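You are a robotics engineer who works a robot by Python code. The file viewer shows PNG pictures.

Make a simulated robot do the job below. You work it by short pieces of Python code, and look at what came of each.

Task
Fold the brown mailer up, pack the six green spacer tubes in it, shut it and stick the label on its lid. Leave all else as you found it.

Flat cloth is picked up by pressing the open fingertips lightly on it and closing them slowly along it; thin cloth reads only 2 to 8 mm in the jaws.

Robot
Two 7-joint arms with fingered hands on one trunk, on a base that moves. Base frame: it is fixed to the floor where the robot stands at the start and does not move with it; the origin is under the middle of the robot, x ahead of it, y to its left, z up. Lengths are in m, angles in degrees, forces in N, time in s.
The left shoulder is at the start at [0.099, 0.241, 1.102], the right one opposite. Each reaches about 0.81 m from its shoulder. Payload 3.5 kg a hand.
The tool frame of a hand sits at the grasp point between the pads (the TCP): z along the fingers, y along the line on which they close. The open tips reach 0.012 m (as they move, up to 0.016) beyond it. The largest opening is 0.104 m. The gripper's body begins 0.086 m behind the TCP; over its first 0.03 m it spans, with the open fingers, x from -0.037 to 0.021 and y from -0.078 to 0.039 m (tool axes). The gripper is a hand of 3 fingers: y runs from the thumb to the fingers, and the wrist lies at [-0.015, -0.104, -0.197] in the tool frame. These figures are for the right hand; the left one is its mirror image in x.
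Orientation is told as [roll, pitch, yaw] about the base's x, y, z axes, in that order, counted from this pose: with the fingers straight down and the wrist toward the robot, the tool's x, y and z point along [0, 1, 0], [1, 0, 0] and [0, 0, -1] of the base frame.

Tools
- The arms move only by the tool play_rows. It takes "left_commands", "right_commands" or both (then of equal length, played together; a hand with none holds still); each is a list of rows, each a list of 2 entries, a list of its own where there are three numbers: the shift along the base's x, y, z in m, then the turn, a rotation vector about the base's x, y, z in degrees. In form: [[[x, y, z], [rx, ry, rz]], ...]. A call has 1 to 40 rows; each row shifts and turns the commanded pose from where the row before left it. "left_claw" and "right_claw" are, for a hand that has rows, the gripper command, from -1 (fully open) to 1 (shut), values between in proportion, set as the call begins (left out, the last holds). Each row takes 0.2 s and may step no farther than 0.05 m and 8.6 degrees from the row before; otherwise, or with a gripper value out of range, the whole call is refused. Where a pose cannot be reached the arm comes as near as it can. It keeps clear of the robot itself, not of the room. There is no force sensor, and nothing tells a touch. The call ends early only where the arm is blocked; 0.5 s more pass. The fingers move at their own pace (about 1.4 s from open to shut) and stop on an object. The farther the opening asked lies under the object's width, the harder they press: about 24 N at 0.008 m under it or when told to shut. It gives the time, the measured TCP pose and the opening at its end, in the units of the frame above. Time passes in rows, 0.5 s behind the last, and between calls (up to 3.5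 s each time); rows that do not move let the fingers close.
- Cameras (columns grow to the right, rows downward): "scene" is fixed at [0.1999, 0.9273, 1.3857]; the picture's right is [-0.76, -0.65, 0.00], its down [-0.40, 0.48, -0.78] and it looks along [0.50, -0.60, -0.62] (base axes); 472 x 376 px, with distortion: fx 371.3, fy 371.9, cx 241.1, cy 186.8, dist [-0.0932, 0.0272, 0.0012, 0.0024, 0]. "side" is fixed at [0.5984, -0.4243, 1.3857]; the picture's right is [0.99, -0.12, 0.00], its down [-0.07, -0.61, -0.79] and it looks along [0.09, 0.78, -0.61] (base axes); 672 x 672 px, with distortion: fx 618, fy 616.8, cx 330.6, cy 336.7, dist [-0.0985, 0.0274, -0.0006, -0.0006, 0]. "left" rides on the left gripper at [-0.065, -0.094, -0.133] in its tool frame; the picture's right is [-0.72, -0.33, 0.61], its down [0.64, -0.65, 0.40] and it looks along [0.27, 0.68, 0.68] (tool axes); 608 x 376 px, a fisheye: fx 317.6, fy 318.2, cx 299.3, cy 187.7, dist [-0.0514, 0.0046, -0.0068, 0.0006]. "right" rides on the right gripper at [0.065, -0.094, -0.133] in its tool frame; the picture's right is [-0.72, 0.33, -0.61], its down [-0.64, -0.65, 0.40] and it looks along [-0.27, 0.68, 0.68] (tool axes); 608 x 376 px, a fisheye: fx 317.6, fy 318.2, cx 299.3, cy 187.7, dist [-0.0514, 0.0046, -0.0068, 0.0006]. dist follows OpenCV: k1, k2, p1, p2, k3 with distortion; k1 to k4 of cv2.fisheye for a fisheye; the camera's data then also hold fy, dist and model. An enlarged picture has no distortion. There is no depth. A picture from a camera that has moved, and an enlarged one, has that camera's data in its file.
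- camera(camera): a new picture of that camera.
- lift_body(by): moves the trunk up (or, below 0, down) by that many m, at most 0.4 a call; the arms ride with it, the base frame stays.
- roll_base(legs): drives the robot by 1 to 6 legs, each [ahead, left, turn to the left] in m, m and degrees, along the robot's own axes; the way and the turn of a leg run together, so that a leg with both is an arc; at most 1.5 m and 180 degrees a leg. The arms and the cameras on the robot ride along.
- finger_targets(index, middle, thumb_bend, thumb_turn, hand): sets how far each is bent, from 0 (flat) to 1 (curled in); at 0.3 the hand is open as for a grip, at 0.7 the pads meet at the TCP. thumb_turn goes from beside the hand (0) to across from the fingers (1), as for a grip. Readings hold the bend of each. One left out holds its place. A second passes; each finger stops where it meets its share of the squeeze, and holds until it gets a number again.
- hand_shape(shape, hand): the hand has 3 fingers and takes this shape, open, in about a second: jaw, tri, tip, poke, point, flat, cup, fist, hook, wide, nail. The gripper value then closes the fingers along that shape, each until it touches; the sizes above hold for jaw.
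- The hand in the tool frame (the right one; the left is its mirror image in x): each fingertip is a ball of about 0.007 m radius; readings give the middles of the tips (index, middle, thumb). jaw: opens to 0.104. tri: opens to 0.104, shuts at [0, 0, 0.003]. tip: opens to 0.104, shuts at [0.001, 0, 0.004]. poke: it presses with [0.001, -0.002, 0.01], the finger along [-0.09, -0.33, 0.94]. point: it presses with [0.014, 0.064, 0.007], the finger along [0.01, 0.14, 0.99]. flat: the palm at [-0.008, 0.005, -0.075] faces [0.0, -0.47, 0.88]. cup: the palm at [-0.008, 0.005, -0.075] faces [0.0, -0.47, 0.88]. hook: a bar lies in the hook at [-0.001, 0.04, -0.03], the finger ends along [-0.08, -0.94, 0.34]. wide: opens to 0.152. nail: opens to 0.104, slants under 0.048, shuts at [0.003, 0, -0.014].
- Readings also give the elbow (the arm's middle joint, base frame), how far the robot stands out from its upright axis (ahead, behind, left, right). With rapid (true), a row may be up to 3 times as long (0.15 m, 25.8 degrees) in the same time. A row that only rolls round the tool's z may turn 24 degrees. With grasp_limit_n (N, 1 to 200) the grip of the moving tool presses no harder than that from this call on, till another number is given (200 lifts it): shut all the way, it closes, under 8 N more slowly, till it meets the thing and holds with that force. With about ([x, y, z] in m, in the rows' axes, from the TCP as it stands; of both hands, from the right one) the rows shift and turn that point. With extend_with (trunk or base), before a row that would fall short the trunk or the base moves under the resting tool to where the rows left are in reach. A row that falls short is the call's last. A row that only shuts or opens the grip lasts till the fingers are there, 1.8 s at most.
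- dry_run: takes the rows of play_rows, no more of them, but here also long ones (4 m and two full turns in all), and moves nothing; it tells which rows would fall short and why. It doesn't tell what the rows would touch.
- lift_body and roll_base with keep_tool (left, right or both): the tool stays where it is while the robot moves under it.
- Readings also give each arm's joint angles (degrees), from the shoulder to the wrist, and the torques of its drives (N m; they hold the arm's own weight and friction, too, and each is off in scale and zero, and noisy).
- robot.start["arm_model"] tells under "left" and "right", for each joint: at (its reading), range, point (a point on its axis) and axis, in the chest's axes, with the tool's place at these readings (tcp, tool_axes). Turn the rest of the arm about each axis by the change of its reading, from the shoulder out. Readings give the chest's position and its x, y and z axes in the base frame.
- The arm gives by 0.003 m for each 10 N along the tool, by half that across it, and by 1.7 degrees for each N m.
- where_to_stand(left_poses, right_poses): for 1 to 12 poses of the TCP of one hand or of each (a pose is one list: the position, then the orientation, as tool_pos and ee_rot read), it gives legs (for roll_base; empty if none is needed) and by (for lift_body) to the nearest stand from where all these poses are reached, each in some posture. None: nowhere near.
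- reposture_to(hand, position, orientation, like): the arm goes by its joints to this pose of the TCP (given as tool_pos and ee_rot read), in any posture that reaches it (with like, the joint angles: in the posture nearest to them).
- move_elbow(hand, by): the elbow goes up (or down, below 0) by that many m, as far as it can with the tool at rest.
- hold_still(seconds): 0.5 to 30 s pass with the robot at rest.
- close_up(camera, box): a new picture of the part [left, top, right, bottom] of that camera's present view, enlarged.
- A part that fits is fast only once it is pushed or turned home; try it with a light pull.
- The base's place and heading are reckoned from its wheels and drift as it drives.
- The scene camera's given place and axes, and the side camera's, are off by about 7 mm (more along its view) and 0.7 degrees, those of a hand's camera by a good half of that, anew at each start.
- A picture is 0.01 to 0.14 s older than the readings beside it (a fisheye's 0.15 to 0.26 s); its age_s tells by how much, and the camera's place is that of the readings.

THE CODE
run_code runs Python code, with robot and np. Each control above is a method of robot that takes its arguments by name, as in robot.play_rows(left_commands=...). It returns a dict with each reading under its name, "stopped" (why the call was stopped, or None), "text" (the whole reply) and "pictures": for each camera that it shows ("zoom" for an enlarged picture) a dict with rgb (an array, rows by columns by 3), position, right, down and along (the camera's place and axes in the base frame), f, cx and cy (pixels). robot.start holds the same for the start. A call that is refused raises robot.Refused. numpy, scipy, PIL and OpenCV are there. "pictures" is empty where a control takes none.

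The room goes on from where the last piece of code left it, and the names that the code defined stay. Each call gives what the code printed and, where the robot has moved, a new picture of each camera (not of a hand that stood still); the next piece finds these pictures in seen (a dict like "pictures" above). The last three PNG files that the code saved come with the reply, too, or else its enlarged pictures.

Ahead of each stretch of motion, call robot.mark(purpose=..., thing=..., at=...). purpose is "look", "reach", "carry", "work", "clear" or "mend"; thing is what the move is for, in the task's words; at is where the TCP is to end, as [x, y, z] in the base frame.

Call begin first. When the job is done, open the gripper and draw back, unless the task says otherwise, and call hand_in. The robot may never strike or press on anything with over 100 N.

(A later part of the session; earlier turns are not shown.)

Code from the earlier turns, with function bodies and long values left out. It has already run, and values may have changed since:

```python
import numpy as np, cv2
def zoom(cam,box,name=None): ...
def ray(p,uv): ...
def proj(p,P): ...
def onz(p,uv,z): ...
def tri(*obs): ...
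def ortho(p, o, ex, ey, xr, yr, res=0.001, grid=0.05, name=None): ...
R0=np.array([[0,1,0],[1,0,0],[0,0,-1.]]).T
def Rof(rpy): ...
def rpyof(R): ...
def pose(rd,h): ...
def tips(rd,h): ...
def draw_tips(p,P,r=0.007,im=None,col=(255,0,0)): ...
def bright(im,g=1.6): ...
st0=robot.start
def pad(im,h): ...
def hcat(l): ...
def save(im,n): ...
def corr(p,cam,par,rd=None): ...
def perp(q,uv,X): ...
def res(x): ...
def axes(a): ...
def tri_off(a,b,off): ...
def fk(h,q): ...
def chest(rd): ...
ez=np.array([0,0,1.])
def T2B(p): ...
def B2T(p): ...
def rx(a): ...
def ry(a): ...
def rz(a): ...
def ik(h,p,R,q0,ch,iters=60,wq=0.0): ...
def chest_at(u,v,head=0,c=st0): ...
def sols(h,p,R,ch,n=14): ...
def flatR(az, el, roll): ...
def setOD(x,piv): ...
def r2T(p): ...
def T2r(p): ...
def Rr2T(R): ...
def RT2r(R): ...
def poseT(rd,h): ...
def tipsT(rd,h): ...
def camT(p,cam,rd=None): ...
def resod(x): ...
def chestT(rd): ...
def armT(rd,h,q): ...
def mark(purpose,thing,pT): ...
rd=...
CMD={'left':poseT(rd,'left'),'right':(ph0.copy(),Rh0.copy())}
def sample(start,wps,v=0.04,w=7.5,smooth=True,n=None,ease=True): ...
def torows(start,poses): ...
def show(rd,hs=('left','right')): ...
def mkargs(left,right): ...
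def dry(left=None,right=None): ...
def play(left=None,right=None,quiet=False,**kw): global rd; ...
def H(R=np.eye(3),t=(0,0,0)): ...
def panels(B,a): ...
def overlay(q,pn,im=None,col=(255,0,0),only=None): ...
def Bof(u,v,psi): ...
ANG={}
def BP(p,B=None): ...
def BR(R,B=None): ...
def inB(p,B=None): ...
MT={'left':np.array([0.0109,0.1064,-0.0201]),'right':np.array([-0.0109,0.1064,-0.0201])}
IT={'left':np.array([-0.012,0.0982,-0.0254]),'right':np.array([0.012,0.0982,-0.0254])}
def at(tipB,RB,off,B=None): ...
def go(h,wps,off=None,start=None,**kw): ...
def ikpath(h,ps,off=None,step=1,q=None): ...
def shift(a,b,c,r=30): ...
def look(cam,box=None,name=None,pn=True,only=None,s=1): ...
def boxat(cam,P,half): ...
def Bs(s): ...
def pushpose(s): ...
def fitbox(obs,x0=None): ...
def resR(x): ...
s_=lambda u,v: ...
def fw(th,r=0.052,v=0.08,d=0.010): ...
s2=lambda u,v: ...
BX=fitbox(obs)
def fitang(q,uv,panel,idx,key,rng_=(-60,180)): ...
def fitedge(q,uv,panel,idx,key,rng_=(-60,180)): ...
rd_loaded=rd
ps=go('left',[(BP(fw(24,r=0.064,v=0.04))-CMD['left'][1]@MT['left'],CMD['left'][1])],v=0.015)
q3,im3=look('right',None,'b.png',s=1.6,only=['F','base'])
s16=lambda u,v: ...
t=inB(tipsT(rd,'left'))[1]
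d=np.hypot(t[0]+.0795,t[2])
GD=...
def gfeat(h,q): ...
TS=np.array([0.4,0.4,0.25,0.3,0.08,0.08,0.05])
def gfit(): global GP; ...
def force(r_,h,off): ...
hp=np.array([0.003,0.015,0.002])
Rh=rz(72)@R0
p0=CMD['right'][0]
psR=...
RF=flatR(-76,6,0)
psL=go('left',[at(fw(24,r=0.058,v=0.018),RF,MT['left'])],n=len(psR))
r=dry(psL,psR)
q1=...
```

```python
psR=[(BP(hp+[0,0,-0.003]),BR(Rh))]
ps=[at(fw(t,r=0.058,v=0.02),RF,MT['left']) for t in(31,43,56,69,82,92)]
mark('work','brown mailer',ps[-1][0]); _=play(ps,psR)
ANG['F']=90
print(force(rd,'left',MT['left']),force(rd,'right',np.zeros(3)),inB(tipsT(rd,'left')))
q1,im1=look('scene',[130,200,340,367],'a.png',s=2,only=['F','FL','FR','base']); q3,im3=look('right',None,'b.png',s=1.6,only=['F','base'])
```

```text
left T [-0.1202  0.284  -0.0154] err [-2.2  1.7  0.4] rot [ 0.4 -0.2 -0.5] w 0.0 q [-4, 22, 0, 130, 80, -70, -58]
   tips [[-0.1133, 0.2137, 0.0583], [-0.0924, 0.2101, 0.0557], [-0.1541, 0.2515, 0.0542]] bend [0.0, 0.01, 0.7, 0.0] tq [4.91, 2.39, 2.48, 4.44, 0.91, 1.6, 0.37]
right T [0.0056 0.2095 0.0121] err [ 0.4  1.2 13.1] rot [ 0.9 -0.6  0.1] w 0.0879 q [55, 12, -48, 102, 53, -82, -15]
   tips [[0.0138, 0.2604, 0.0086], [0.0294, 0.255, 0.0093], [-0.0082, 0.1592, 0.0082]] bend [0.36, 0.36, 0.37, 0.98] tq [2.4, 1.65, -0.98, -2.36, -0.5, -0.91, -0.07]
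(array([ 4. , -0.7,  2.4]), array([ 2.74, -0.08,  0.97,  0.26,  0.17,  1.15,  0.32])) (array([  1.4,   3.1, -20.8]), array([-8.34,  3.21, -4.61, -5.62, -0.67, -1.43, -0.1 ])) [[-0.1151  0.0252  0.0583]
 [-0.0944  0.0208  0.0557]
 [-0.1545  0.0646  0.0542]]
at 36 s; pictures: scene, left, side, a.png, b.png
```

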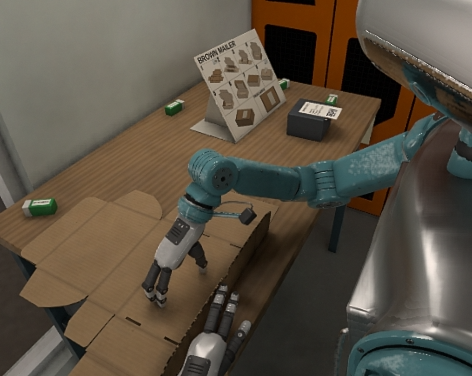

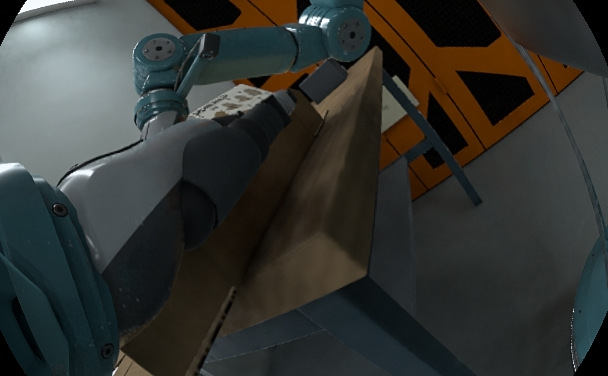

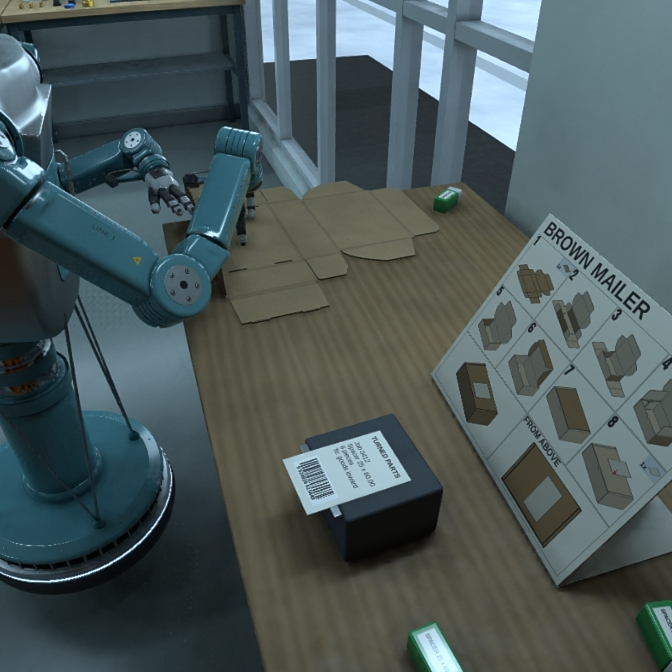

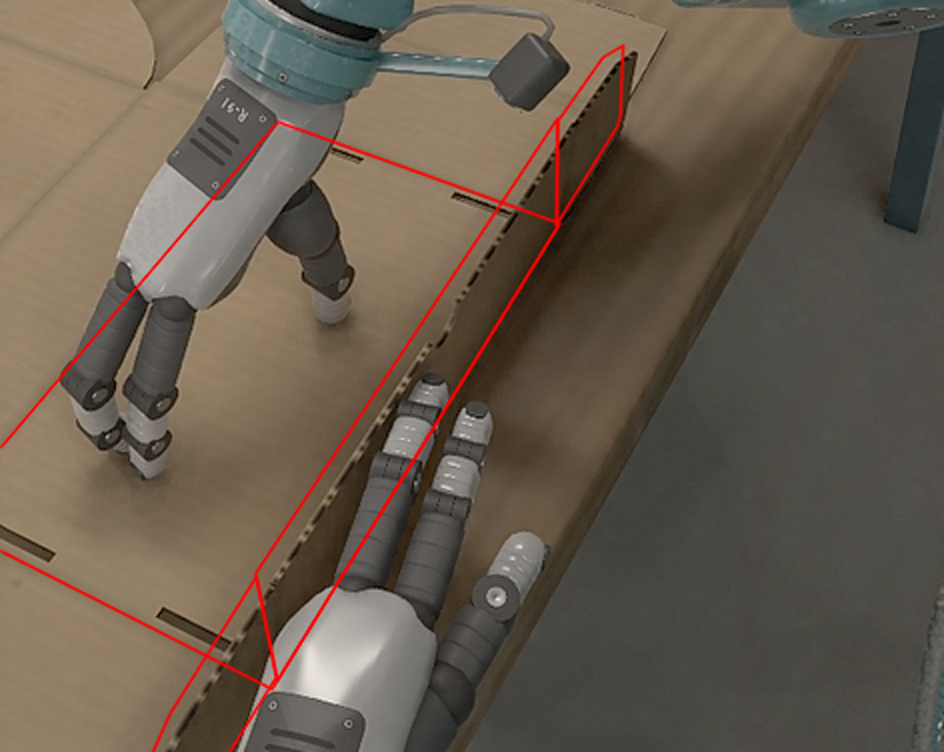

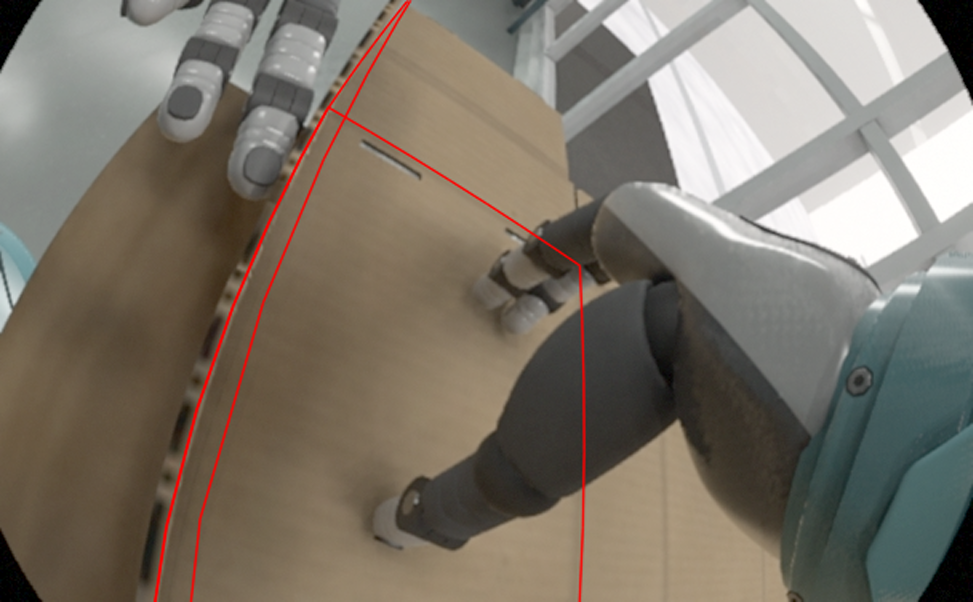

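```python
ps=[at(fw(t,r=0.058,v=0.02),RF,MT['left']) for t in(101,112,120,123)]
mark('work','brown mailer',ps[-1][0]); _=play(ps)
ANG['F']=118
print(force(rd,'left',MT['left']),inB(tipsT(rd,'left')))
q1,im1=look('scene',[130,200,340,367],'a.png',s=2,only=['F','FL','FR','base']); q3,im3=look('right',None,'b.png',s=1.6,only=['F','base'])
```

```text
left T [-0.0885  0.2843 -0.0179] err [-1.6  0.7  2.1] rot [-0.1 -0.5 -0.6] w 0.0 q [2, 21, -1, 124, 81, -72, -59]
   tips [[-0.082, 0.2145, 0.0564], [-0.0568, 0.2107, 0.058], [-0.1228, 0.2523, 0.0517]] bend [0.0, 0.0, 0.7, 0.0] tq [4.91, 2.08, 2.53, 3.93, 0.28, 1.3, 0.41]
(array([ 4.5, -1.5, -0.3]), array([ 1.55, -0.39,  0.89, -0.24, -0.47,  0.85,  0.36])) [[-0.0839  0.0248  0.0564]
 [-0.0588  0.0199  0.058 ]
 [-0.1231  0.0642  0.0517]]
at 37 s; pictures: scene, left, side, a.png, b.png
```

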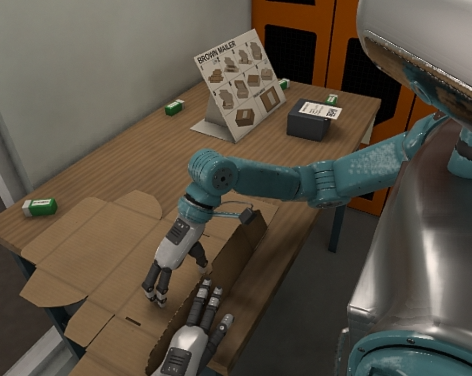

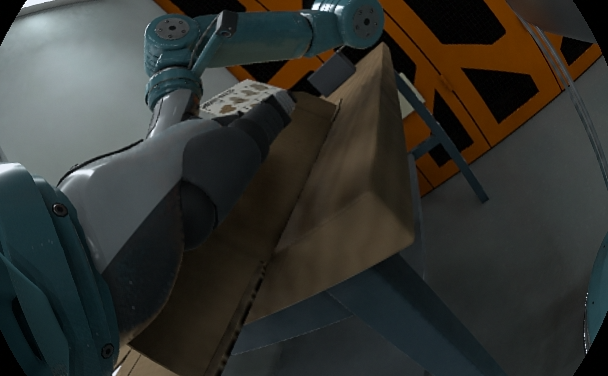

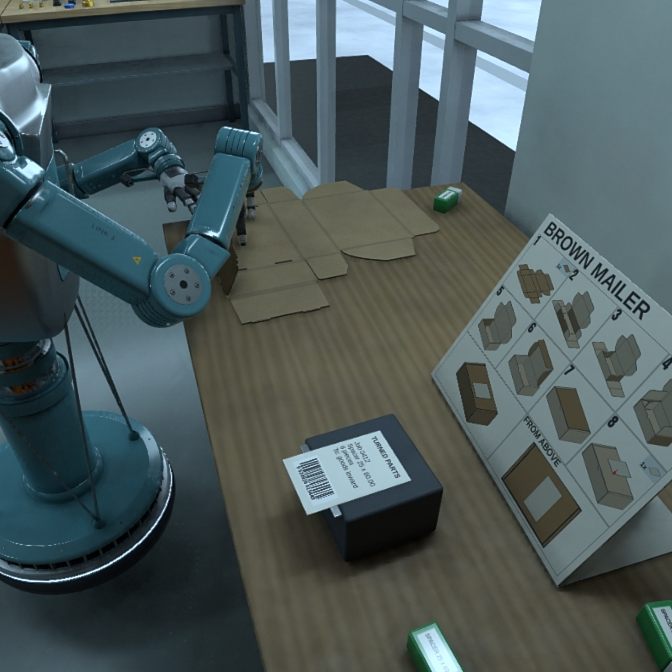

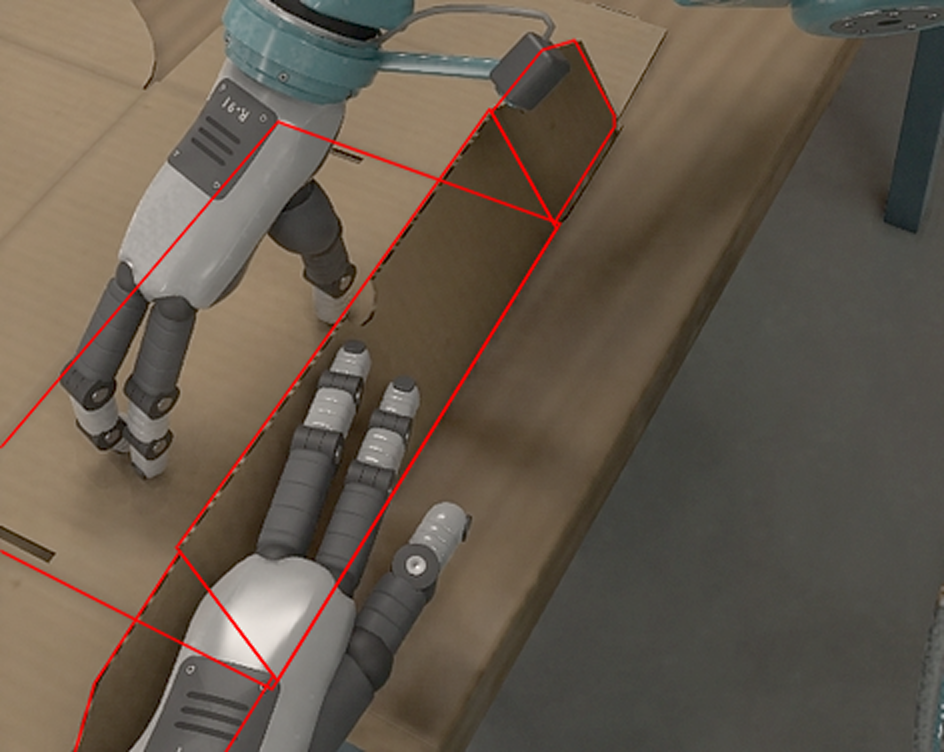

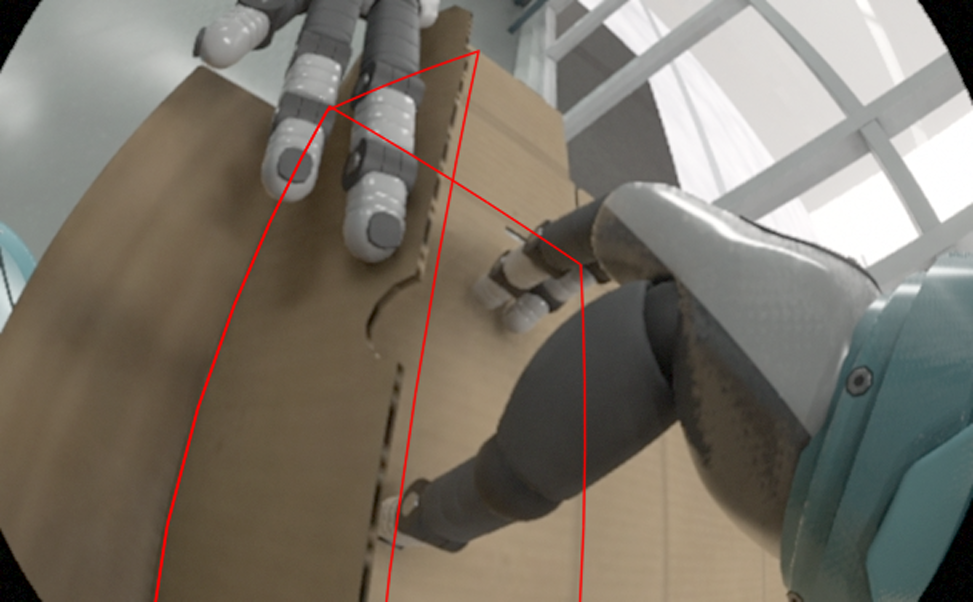

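```python
ps=go('left',[at(fw(100,r=0.056,v=0.035),RF,MT['left']),at([-0.103,0.09,0.05],RF,MT['left']),at([-0.104,0.172,0.043],flatR(-72,7,0),MT['left'])],v=0.035)
mark('reach','brown mailer',ps[-1][0]); _=play(ps)
ANG['F']=89
print(force(rd,'left',MT['left']),inB(tipsT(rd,'left')))
q1,im1=look('scene',[130,200,340,367],'a.png',s=2,only=['F','FL','FR','base']); q3,im3=look('right',None,'b.png',s=1.6,only=['F','FL','base'])
```

```text
left T [-0.1471  0.4354 -0.0287] err [-0.9  3.2  1. ] rot [-0.2 -0.1  0. ] w 0.0 q [-18, 29, 26, 121, 103, -78, -76]
   tips [[-0.1339, 0.3654, 0.0445], [-0.1091, 0.3645, 0.0432], [-0.1777, 0.3999, 0.0409]] bend [0.0, 0.0, 0.7, 0.0] tq [0.42, 5.72, 2.59, 3.95, 0.84, 0.35, 0.19]
(array([ 1.2, -1.3, -0.1]), array([ 0.15,  0.66, -0.19,  0.42, -0.01,  0.15,  0.14])) [[-0.1296  0.1777  0.0445]
 [-0.1049  0.1758  0.0432]
 [-0.172   0.2139  0.0409]]
at 39 s; pictures: scene, left, side, a.png, b.png
```

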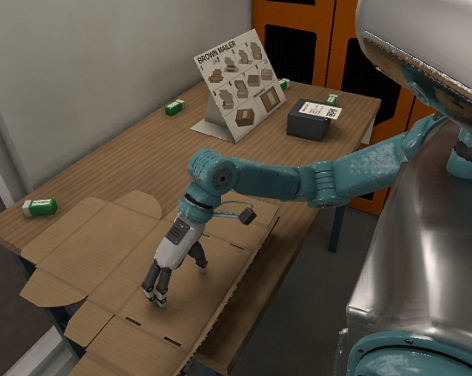

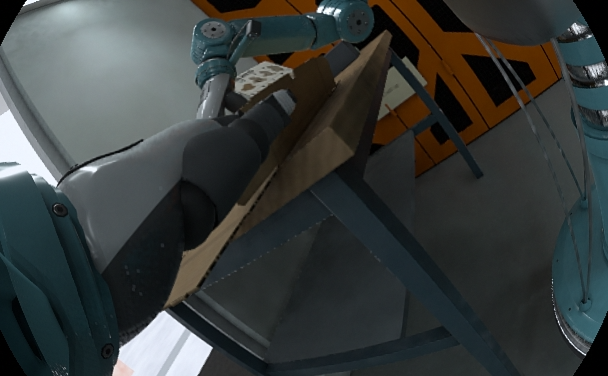

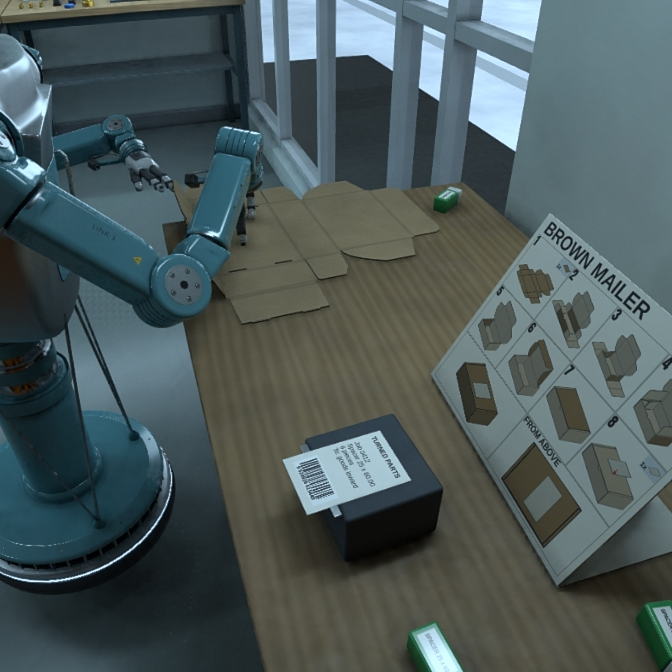

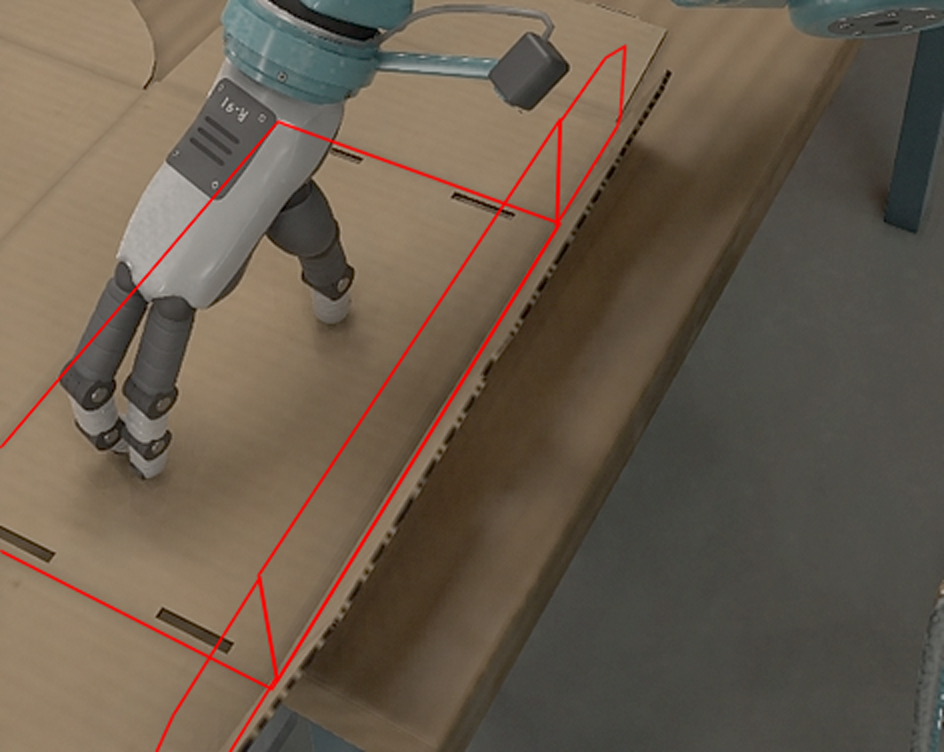

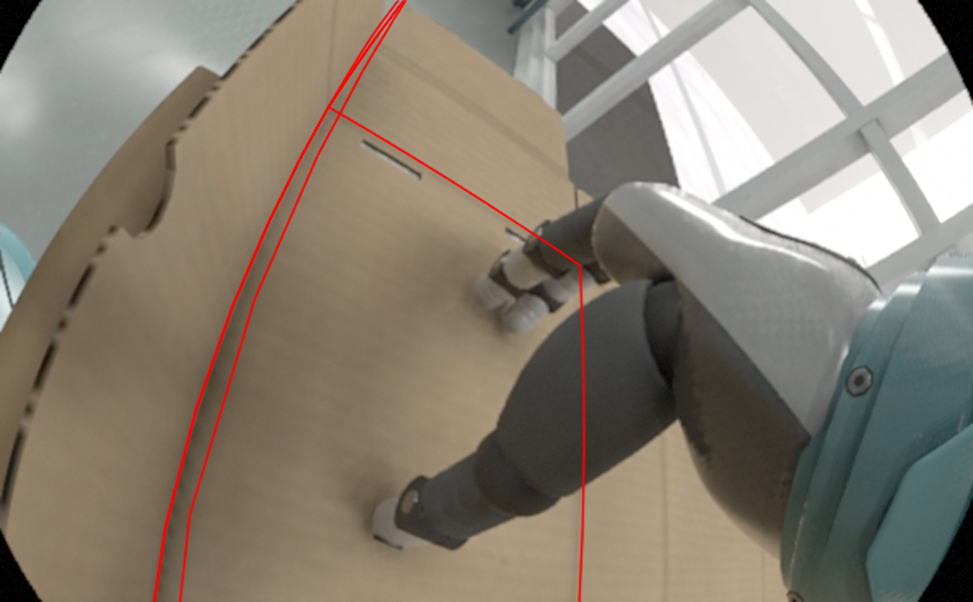

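```python
print(fitedge(q1,s2(560,243),'F',(1,2),'F',(0,130)),fitedge(q1,s2(390,530),'F',(1,2),'F',(0,130)))
print(fitedge(q3,s16(200,110),'F',(1,2),'F',(0,130)),fitedge(q3,s16(55,330),'F',(1,2),'F',(0,130)))
ANG['F']=fitedge(q1,s2(560,243),'F',(1,2),'F',(0,130))[0]
t=inB(tipsT(rd,'left'))[1]; d=np.hypot(t[0]+.0795,t[2]); print(t,'finger allows',np.degrees(np.arctan2(t[2],-(t[0]+.0795))+np.arcsin(0.010/d)))
q2,im2=look('side',[120,130,232,242],only=['F','FL']); q4,im4=look('right',[0,0,300,200],only=['F','FL'])
save(hcat([im2,im4]),'a.png')
```

```text
(np.float64(66.0), np.float64(0.7)) (np.float64(65.0), np.float64(0.8))
(np.float64(66.5), np.float64(0.5)) (np.float64(65.5), np.float64(0.9))
[-0.1049  0.1758  0.0432] finger allows 71.08158210097918
at 39 s; pictures: a.png
```

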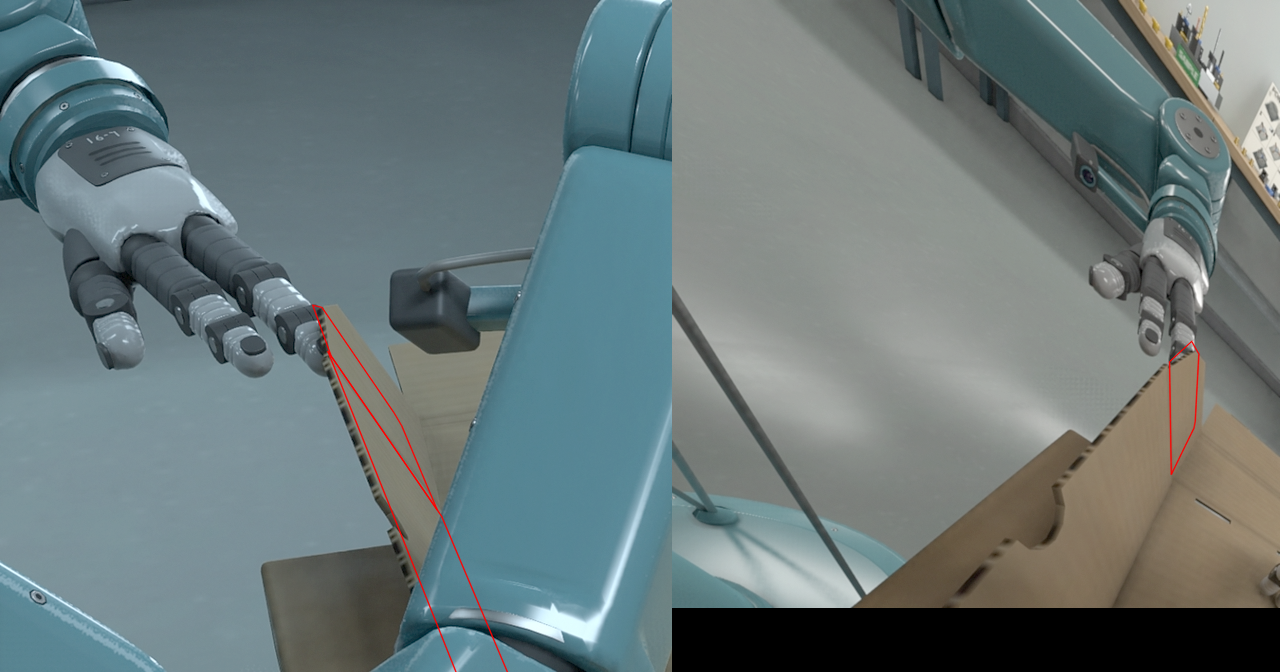

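```python
ANG['F']=65
hp=np.array([0.026,0.017,-0.001]); Rh=rz(78)@R0
p0=CMD['right'][0]
psR=[(p0+[0,0,0.012],CMD['right'][1])]+go('right',[(BP(hp+[-0.012,0,0.022]),BR(rz(75)@R0)),(BP(hp+[0,0,0.019]),BR(Rh))],start=(p0+[0,0,0.012],CMD['right'][1]),v=0.016)+[(BP(hp+[0,0,z_]),BR(Rh)) for z_ in(0.008,0)]
psL=go('left',[at(fw(60,r=0.056,v=0.13),flatR(-74,8,0),MT['left']),at(fw(62,r=0.056,v=0.045),flatR(-76,8,0),MT['left'])],n=len(psR))
fold=[at(fw(t,r=0.056,v=0.045),flatR(-76,8+7*max(0,(t-90))/65,0),MT['left']) for t in(75,93,111,128,142,152,156)]
r=dry(psL+fold,psR)
if 'short' not in r['text']:
    mark('work','brown mailer',fold[-1][0]); _=play(psL+fold,psR)
    ANG['F']=152
    print(force(rd,'left',MT['left']),force(rd,'right',np.zeros(3)),inB(tipsT(rd,'left')))
    q1,im1=look('scene',[130,200,340,367],'a.png',s=2,only=['F','FL','FR','base']); q3,im3=look('right',None,'b.png',s=1.6,only=['F','base'])
```

```text
DRY: every row is in reach
left fingertips at the last pose, as now bent (base frame): [[0.489, 0.697, 0.836], [0.514, 0.699, 0.832], [0.442, 0.725, 0.838]]
right fingertips at the last pose, as now bent (base frame): [[0.569, 0.736, 0.797], [0.586, 0.737, 0.797], [0.579, 0.634, 0.798]]
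left T [-0.0692  0.319  -0.0256] err [-2.2 -0.8  3.1] rot [-0.9 -1.  -1.3] w 0.0 q [8, 26, -2, 121, 79, -76, -55]
   tips [[-0.0612, 0.2395, 0.0381], [-0.0382, 0.2337, 0.0432], [-0.1016, 0.2779, 0.0401]] bend [0.0, 0.0, 0.7, 0.0] tq [5.04, 3.88, 3.85, 2.18, -1.12, 1.4, 0.5]
right T [0.0283 0.215  0.0115] err [ 0.2  3.8 12.5] rot [ 1.2 -0.9 -0.3] w 0.0877 q [58, 10, -47, 93, 58, -81, -24]
   tips [[0.0315, 0.2665, 0.0082], [0.0475, 0.2626, 0.0091], [0.0195, 0.164, 0.0073]] bend [0.36, 0.36, 0.37, 0.98] tq [2.2, 3.24, -1.01, -2.45, -0.92, -1.3, -0.19]
(array([ 7.2, -0.2, -4.1]), array([ 0.61,  0.46,  1.62, -1.71, -1.79,  0.94,  0.46])) (array([  1. ,   0.2, -21.1]), array([-9.31,  4.92, -4.72, -5.77, -1.17, -1.78, -0.22])) [[-0.0621  0.0489  0.0381]
 [-0.0393  0.0422  0.0432]
 [-0.1009  0.089   0.0401]]
at 42 s; pictures: scene, right, left, side, a.png, b.png
```

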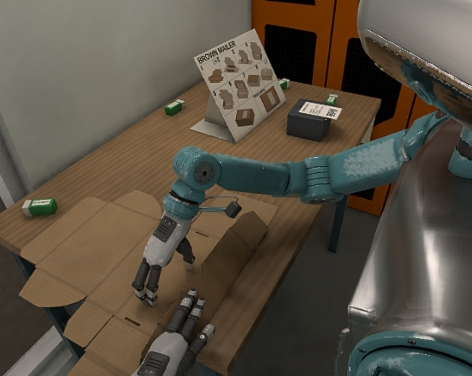

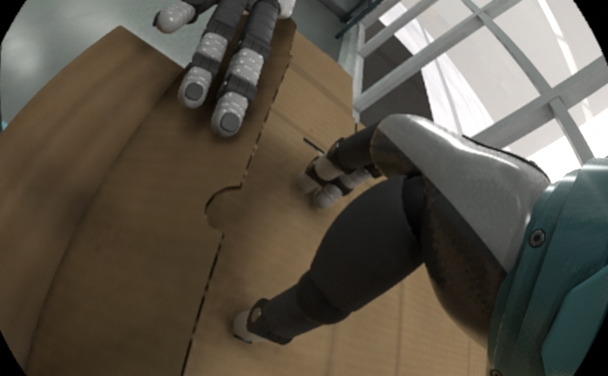

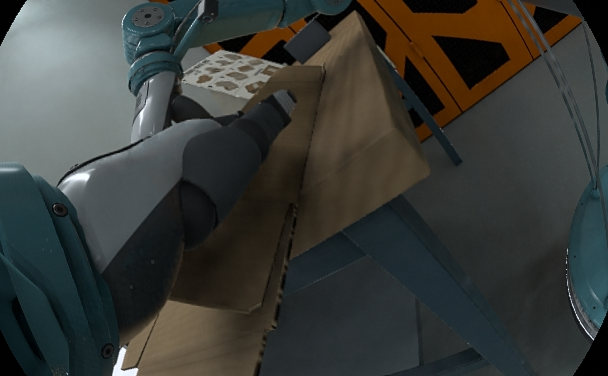

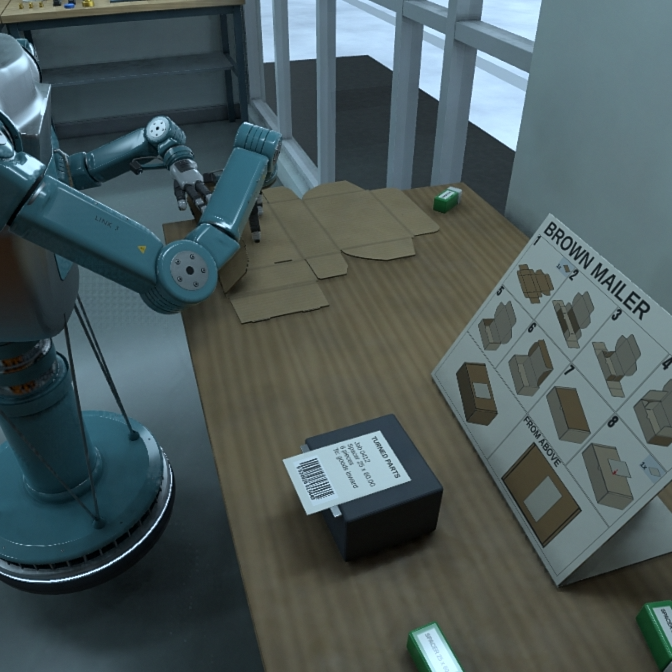

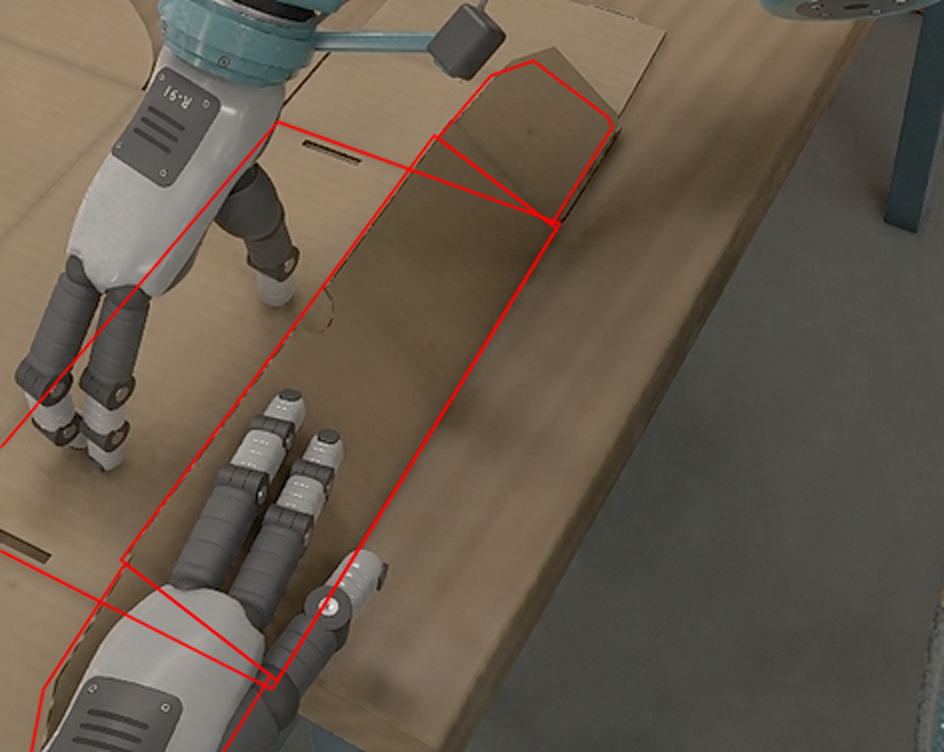

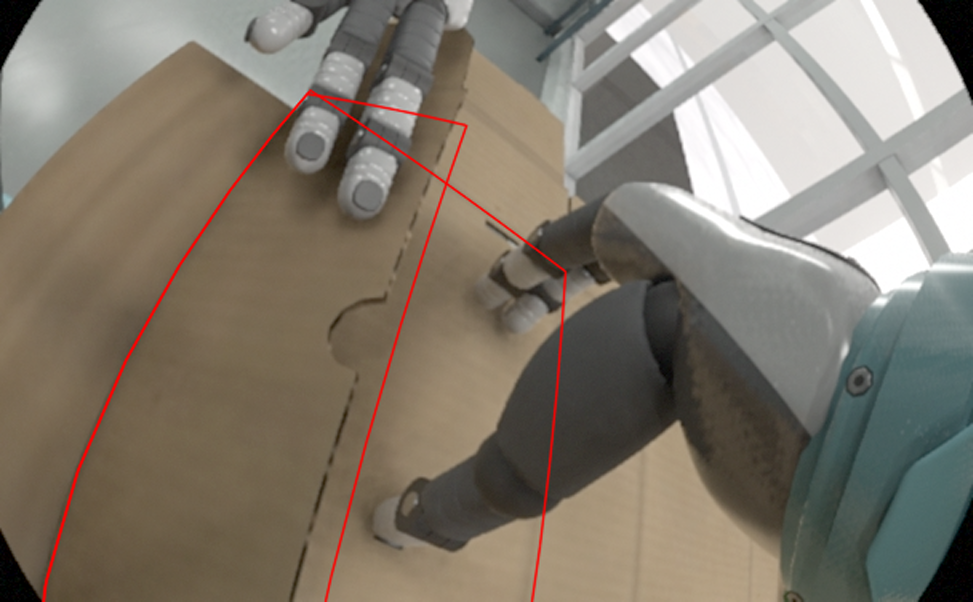

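```python
print(fitedge(q3,s16(415,215),'F',(1,2),'F',(90,180)),fitedge(q3,s16(325,480),'F',(1,2),'F',(90,180)))
rd=robot.hold_still(seconds=3); print(force(rd,'left',MT['left']),inB(tipsT(rd,'left')))
ps=go('left',[at(fw(125,r=0.056,v=0.055),flatR(-76,12,0),MT['left']),at(fw(90,r=0.054,v=0.09),flatR(-75,9,0),MT['left']),at([-0.106,0.175,0.04],flatR(-72,8,0),MT['left'])],v=0.035)
mark('reach','brown mailer',ps[-1][0]); _=play(ps)
ANG['F']=80
print(force(rd,'left',MT['left']),inB(tipsT(rd,'left')))
q1,im1=look('scene',[130,200,340,367],'a.png',s=2,only=['F','FL','FR','base']); q3,im3=look('right',None,'b.png',s=1.6,only=['F','FL','base'])
```

```text
(np.float64(135.5), np.float64(0.3)) (np.float64(134.0), np.float64(0.3))
(array([ 8.7,  3.3, -8.8]), array([ 0.06,  2.55,  2.37, -3.94, -3.26,  0.54,  0.57])) [[-0.0638  0.0488  0.0416]
 [-0.039   0.0447  0.0397]
 [-0.1023  0.0892  0.043 ]]
left T [-0.1484  0.4357 -0.0311] err [ 0.3 -0.6  0.2] rot [-0.1 -0.2  0. ] w 0.0 q [-18, 28, 27, 121, 102, -79, -75]
   tips [[-0.135, 0.3644, 0.0407], [-0.1098, 0.3636, 0.0394], [-0.1788, 0.3988, 0.0379]] bend [0.0, 0.0, 0.7, 0.0] tq [0.87, 5.02, 2.47, 4.01, 0.73, 0.25, 0.1]
(array([ 1. , -1.8, -0.5]), array([ 0.63,  0.  , -0.28,  0.47, -0.11,  0.04,  0.05])) [[-0.1307  0.1767  0.0407]
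 [-0.1056  0.1749  0.0394]
 [-0.1731  0.2129  0.0379]]
at 48 s; pictures: scene, left, side, a.png, b.png
```

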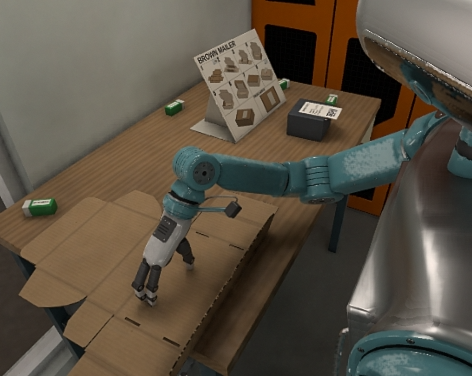

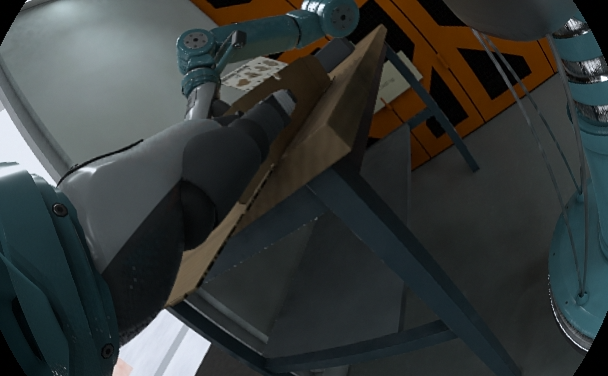

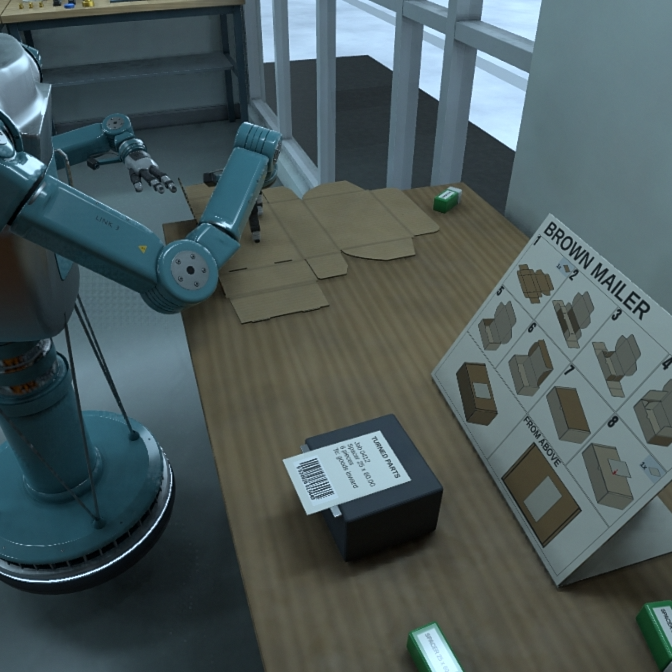

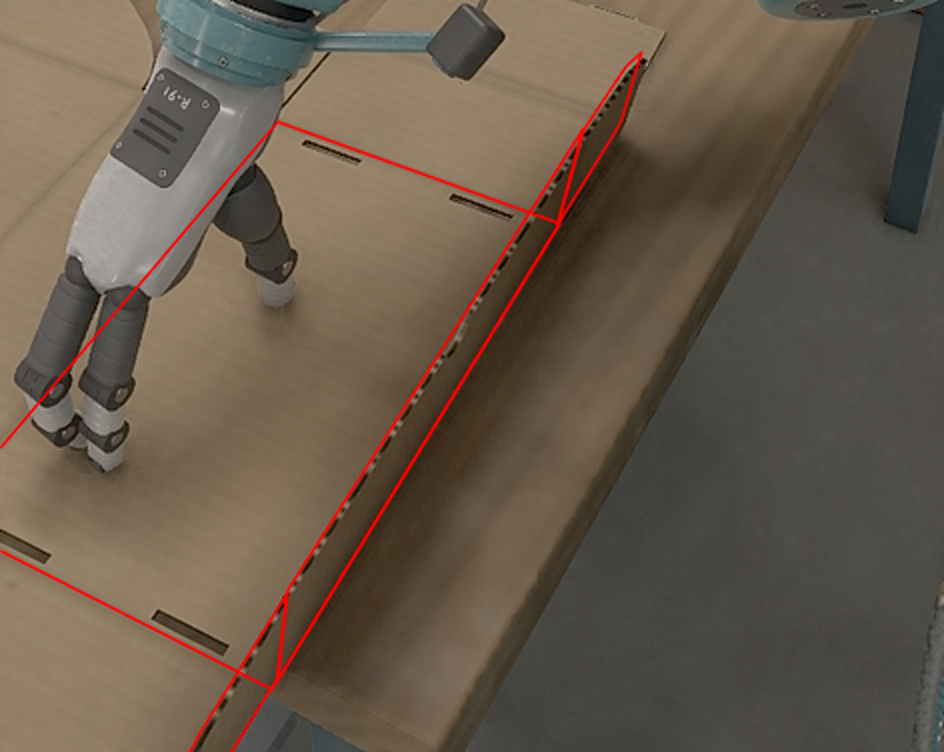

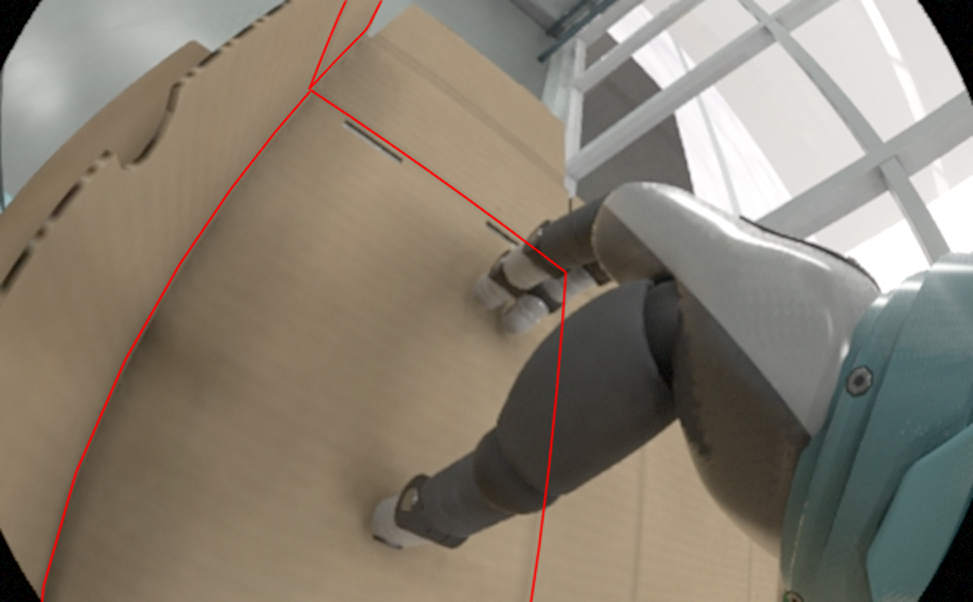

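```python
print(fitedge(q3,s16(220,50),'F',(1,2),'F',(0,130)),fitedge(q3,s16(60,205),'F',(1,2),'F',(0,130)),fitedge(q1,s2(500,265),'F',(1,2),'F',(0,130)))
BX=fitbox([(q1,s2(48,557),(0.026,0.1195,0)),(q1,s2(154,616),(-0.026,0.1195,0)),(q1,s2(226,651),(-0.058,0.1195,0)),(q1,s2(304,143),(0.058,-0.1195,0)),(q1,s2(360,161),(0.026,-0.1195,0)),(q1,s2(452,197),(-0.026,-0.1195,0)),(q1,s2(511,215),(-0.058,-0.1195,0)),(q1,s2(666,31),(-0.073,-0.278,0))])
ANG['F']=78
def earpose(h,wall,th,phi,RB,s=0.058,r=0.036,d=0.0095,tipsl=None):
    """flat hand whose deeper fingertip lies on the outer face of an ear; wall 'F' or 'B' at th deg"""
    sg=-1 if wall=='F' else 1; sv=1 if h=='left' else -1; t=np.radians(th); f=np.radians(phi)
    e=np.array([sg*np.cos(t),0,np.sin(t)]); n=np.array([-sg*np.sin(t),0,np.cos(t)]); vv=np.array([0,sv,0.])
    a=vv*np.cos(f)+n*np.sin(f); out=vv*np.sin(f)-n*np.cos(f)
    tip=np.array([sg*0.0795,sv*0.1225,0])+r*e+s*a+d*out
    tip=tip+out*max(0,-(RB@(IT[h]-MT[h]))@out)
    return at(tip,RB,MT[h])
ps=[earpose('left','F',th_,ph,flatR(az,8,0),s=s) for ph,th_,az,s in[(0,79,-72,0.055),(18,84,-72,0.055),(38,85,-74,0.055),(58,83,-77,0.055),(78,80,-81,0.056),(96,78,-86,0.058),(112,76,-91,0.06),(124,74,-95,0.062),(131,73,-97,0.063)]]
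r=dry(ps)
if 'short' not in r['text']:
    mark('work','brown mailer',ps[-1][0]); _=play(ps); ANG['FL']=130; ANG['F']=74
    print(force(rd,'left',MT['left']),inB(tipsT(rd,'left')))
    q1,im1=look('scene',[110,230,290,373],'a.png',s=2,only=['F','FL','FR','base']); q3,im3=look('right',None,'b.png',s=1.6,only=['F','FL','base'])
```

```text
(np.float64(79.5), np.float64(0.5)) (np.float64(79.0), np.float64(0.7)) (np.float64(78.5), np.float64(0.5))
box [0.0045 0.194  1.8933] rms mm 0.92
DRY: every row is in reach
left fingertips at the last pose, as now bent (base frame): [[0.478, 0.752, 0.853], [0.502, 0.745, 0.852], [0.443, 0.796, 0.85]]
left T [-0.0366  0.3665 -0.0201] err [1.6 0.3 0.3] rot [-0.1 -0.2 -0. ] w 0.0 q [26, 32, -6, 94, 101, -92, -76]
   tips [[-0.0543, 0.2969, 0.0518], [-0.0339, 0.2849, 0.0526], [-0.0799, 0.3463, 0.0489]] bend [0.0, 0.0, 0.7, 0.0] tq [7.31, 4.87, 2.98, 4.13, 0.74, 0.2, 0.13]
(array([ 0.2, -0.5, -0.3]), array([-0.16,  0.12, -0.04,  0.64, -0.11,  0.01,  0.08])) [[-0.0553  0.1048  0.0518]
 [-0.0353  0.0921  0.0526]
 [-0.0793  0.155   0.0489]]
at 50 s; pictures: scene, left, side, a.png, b.png
```

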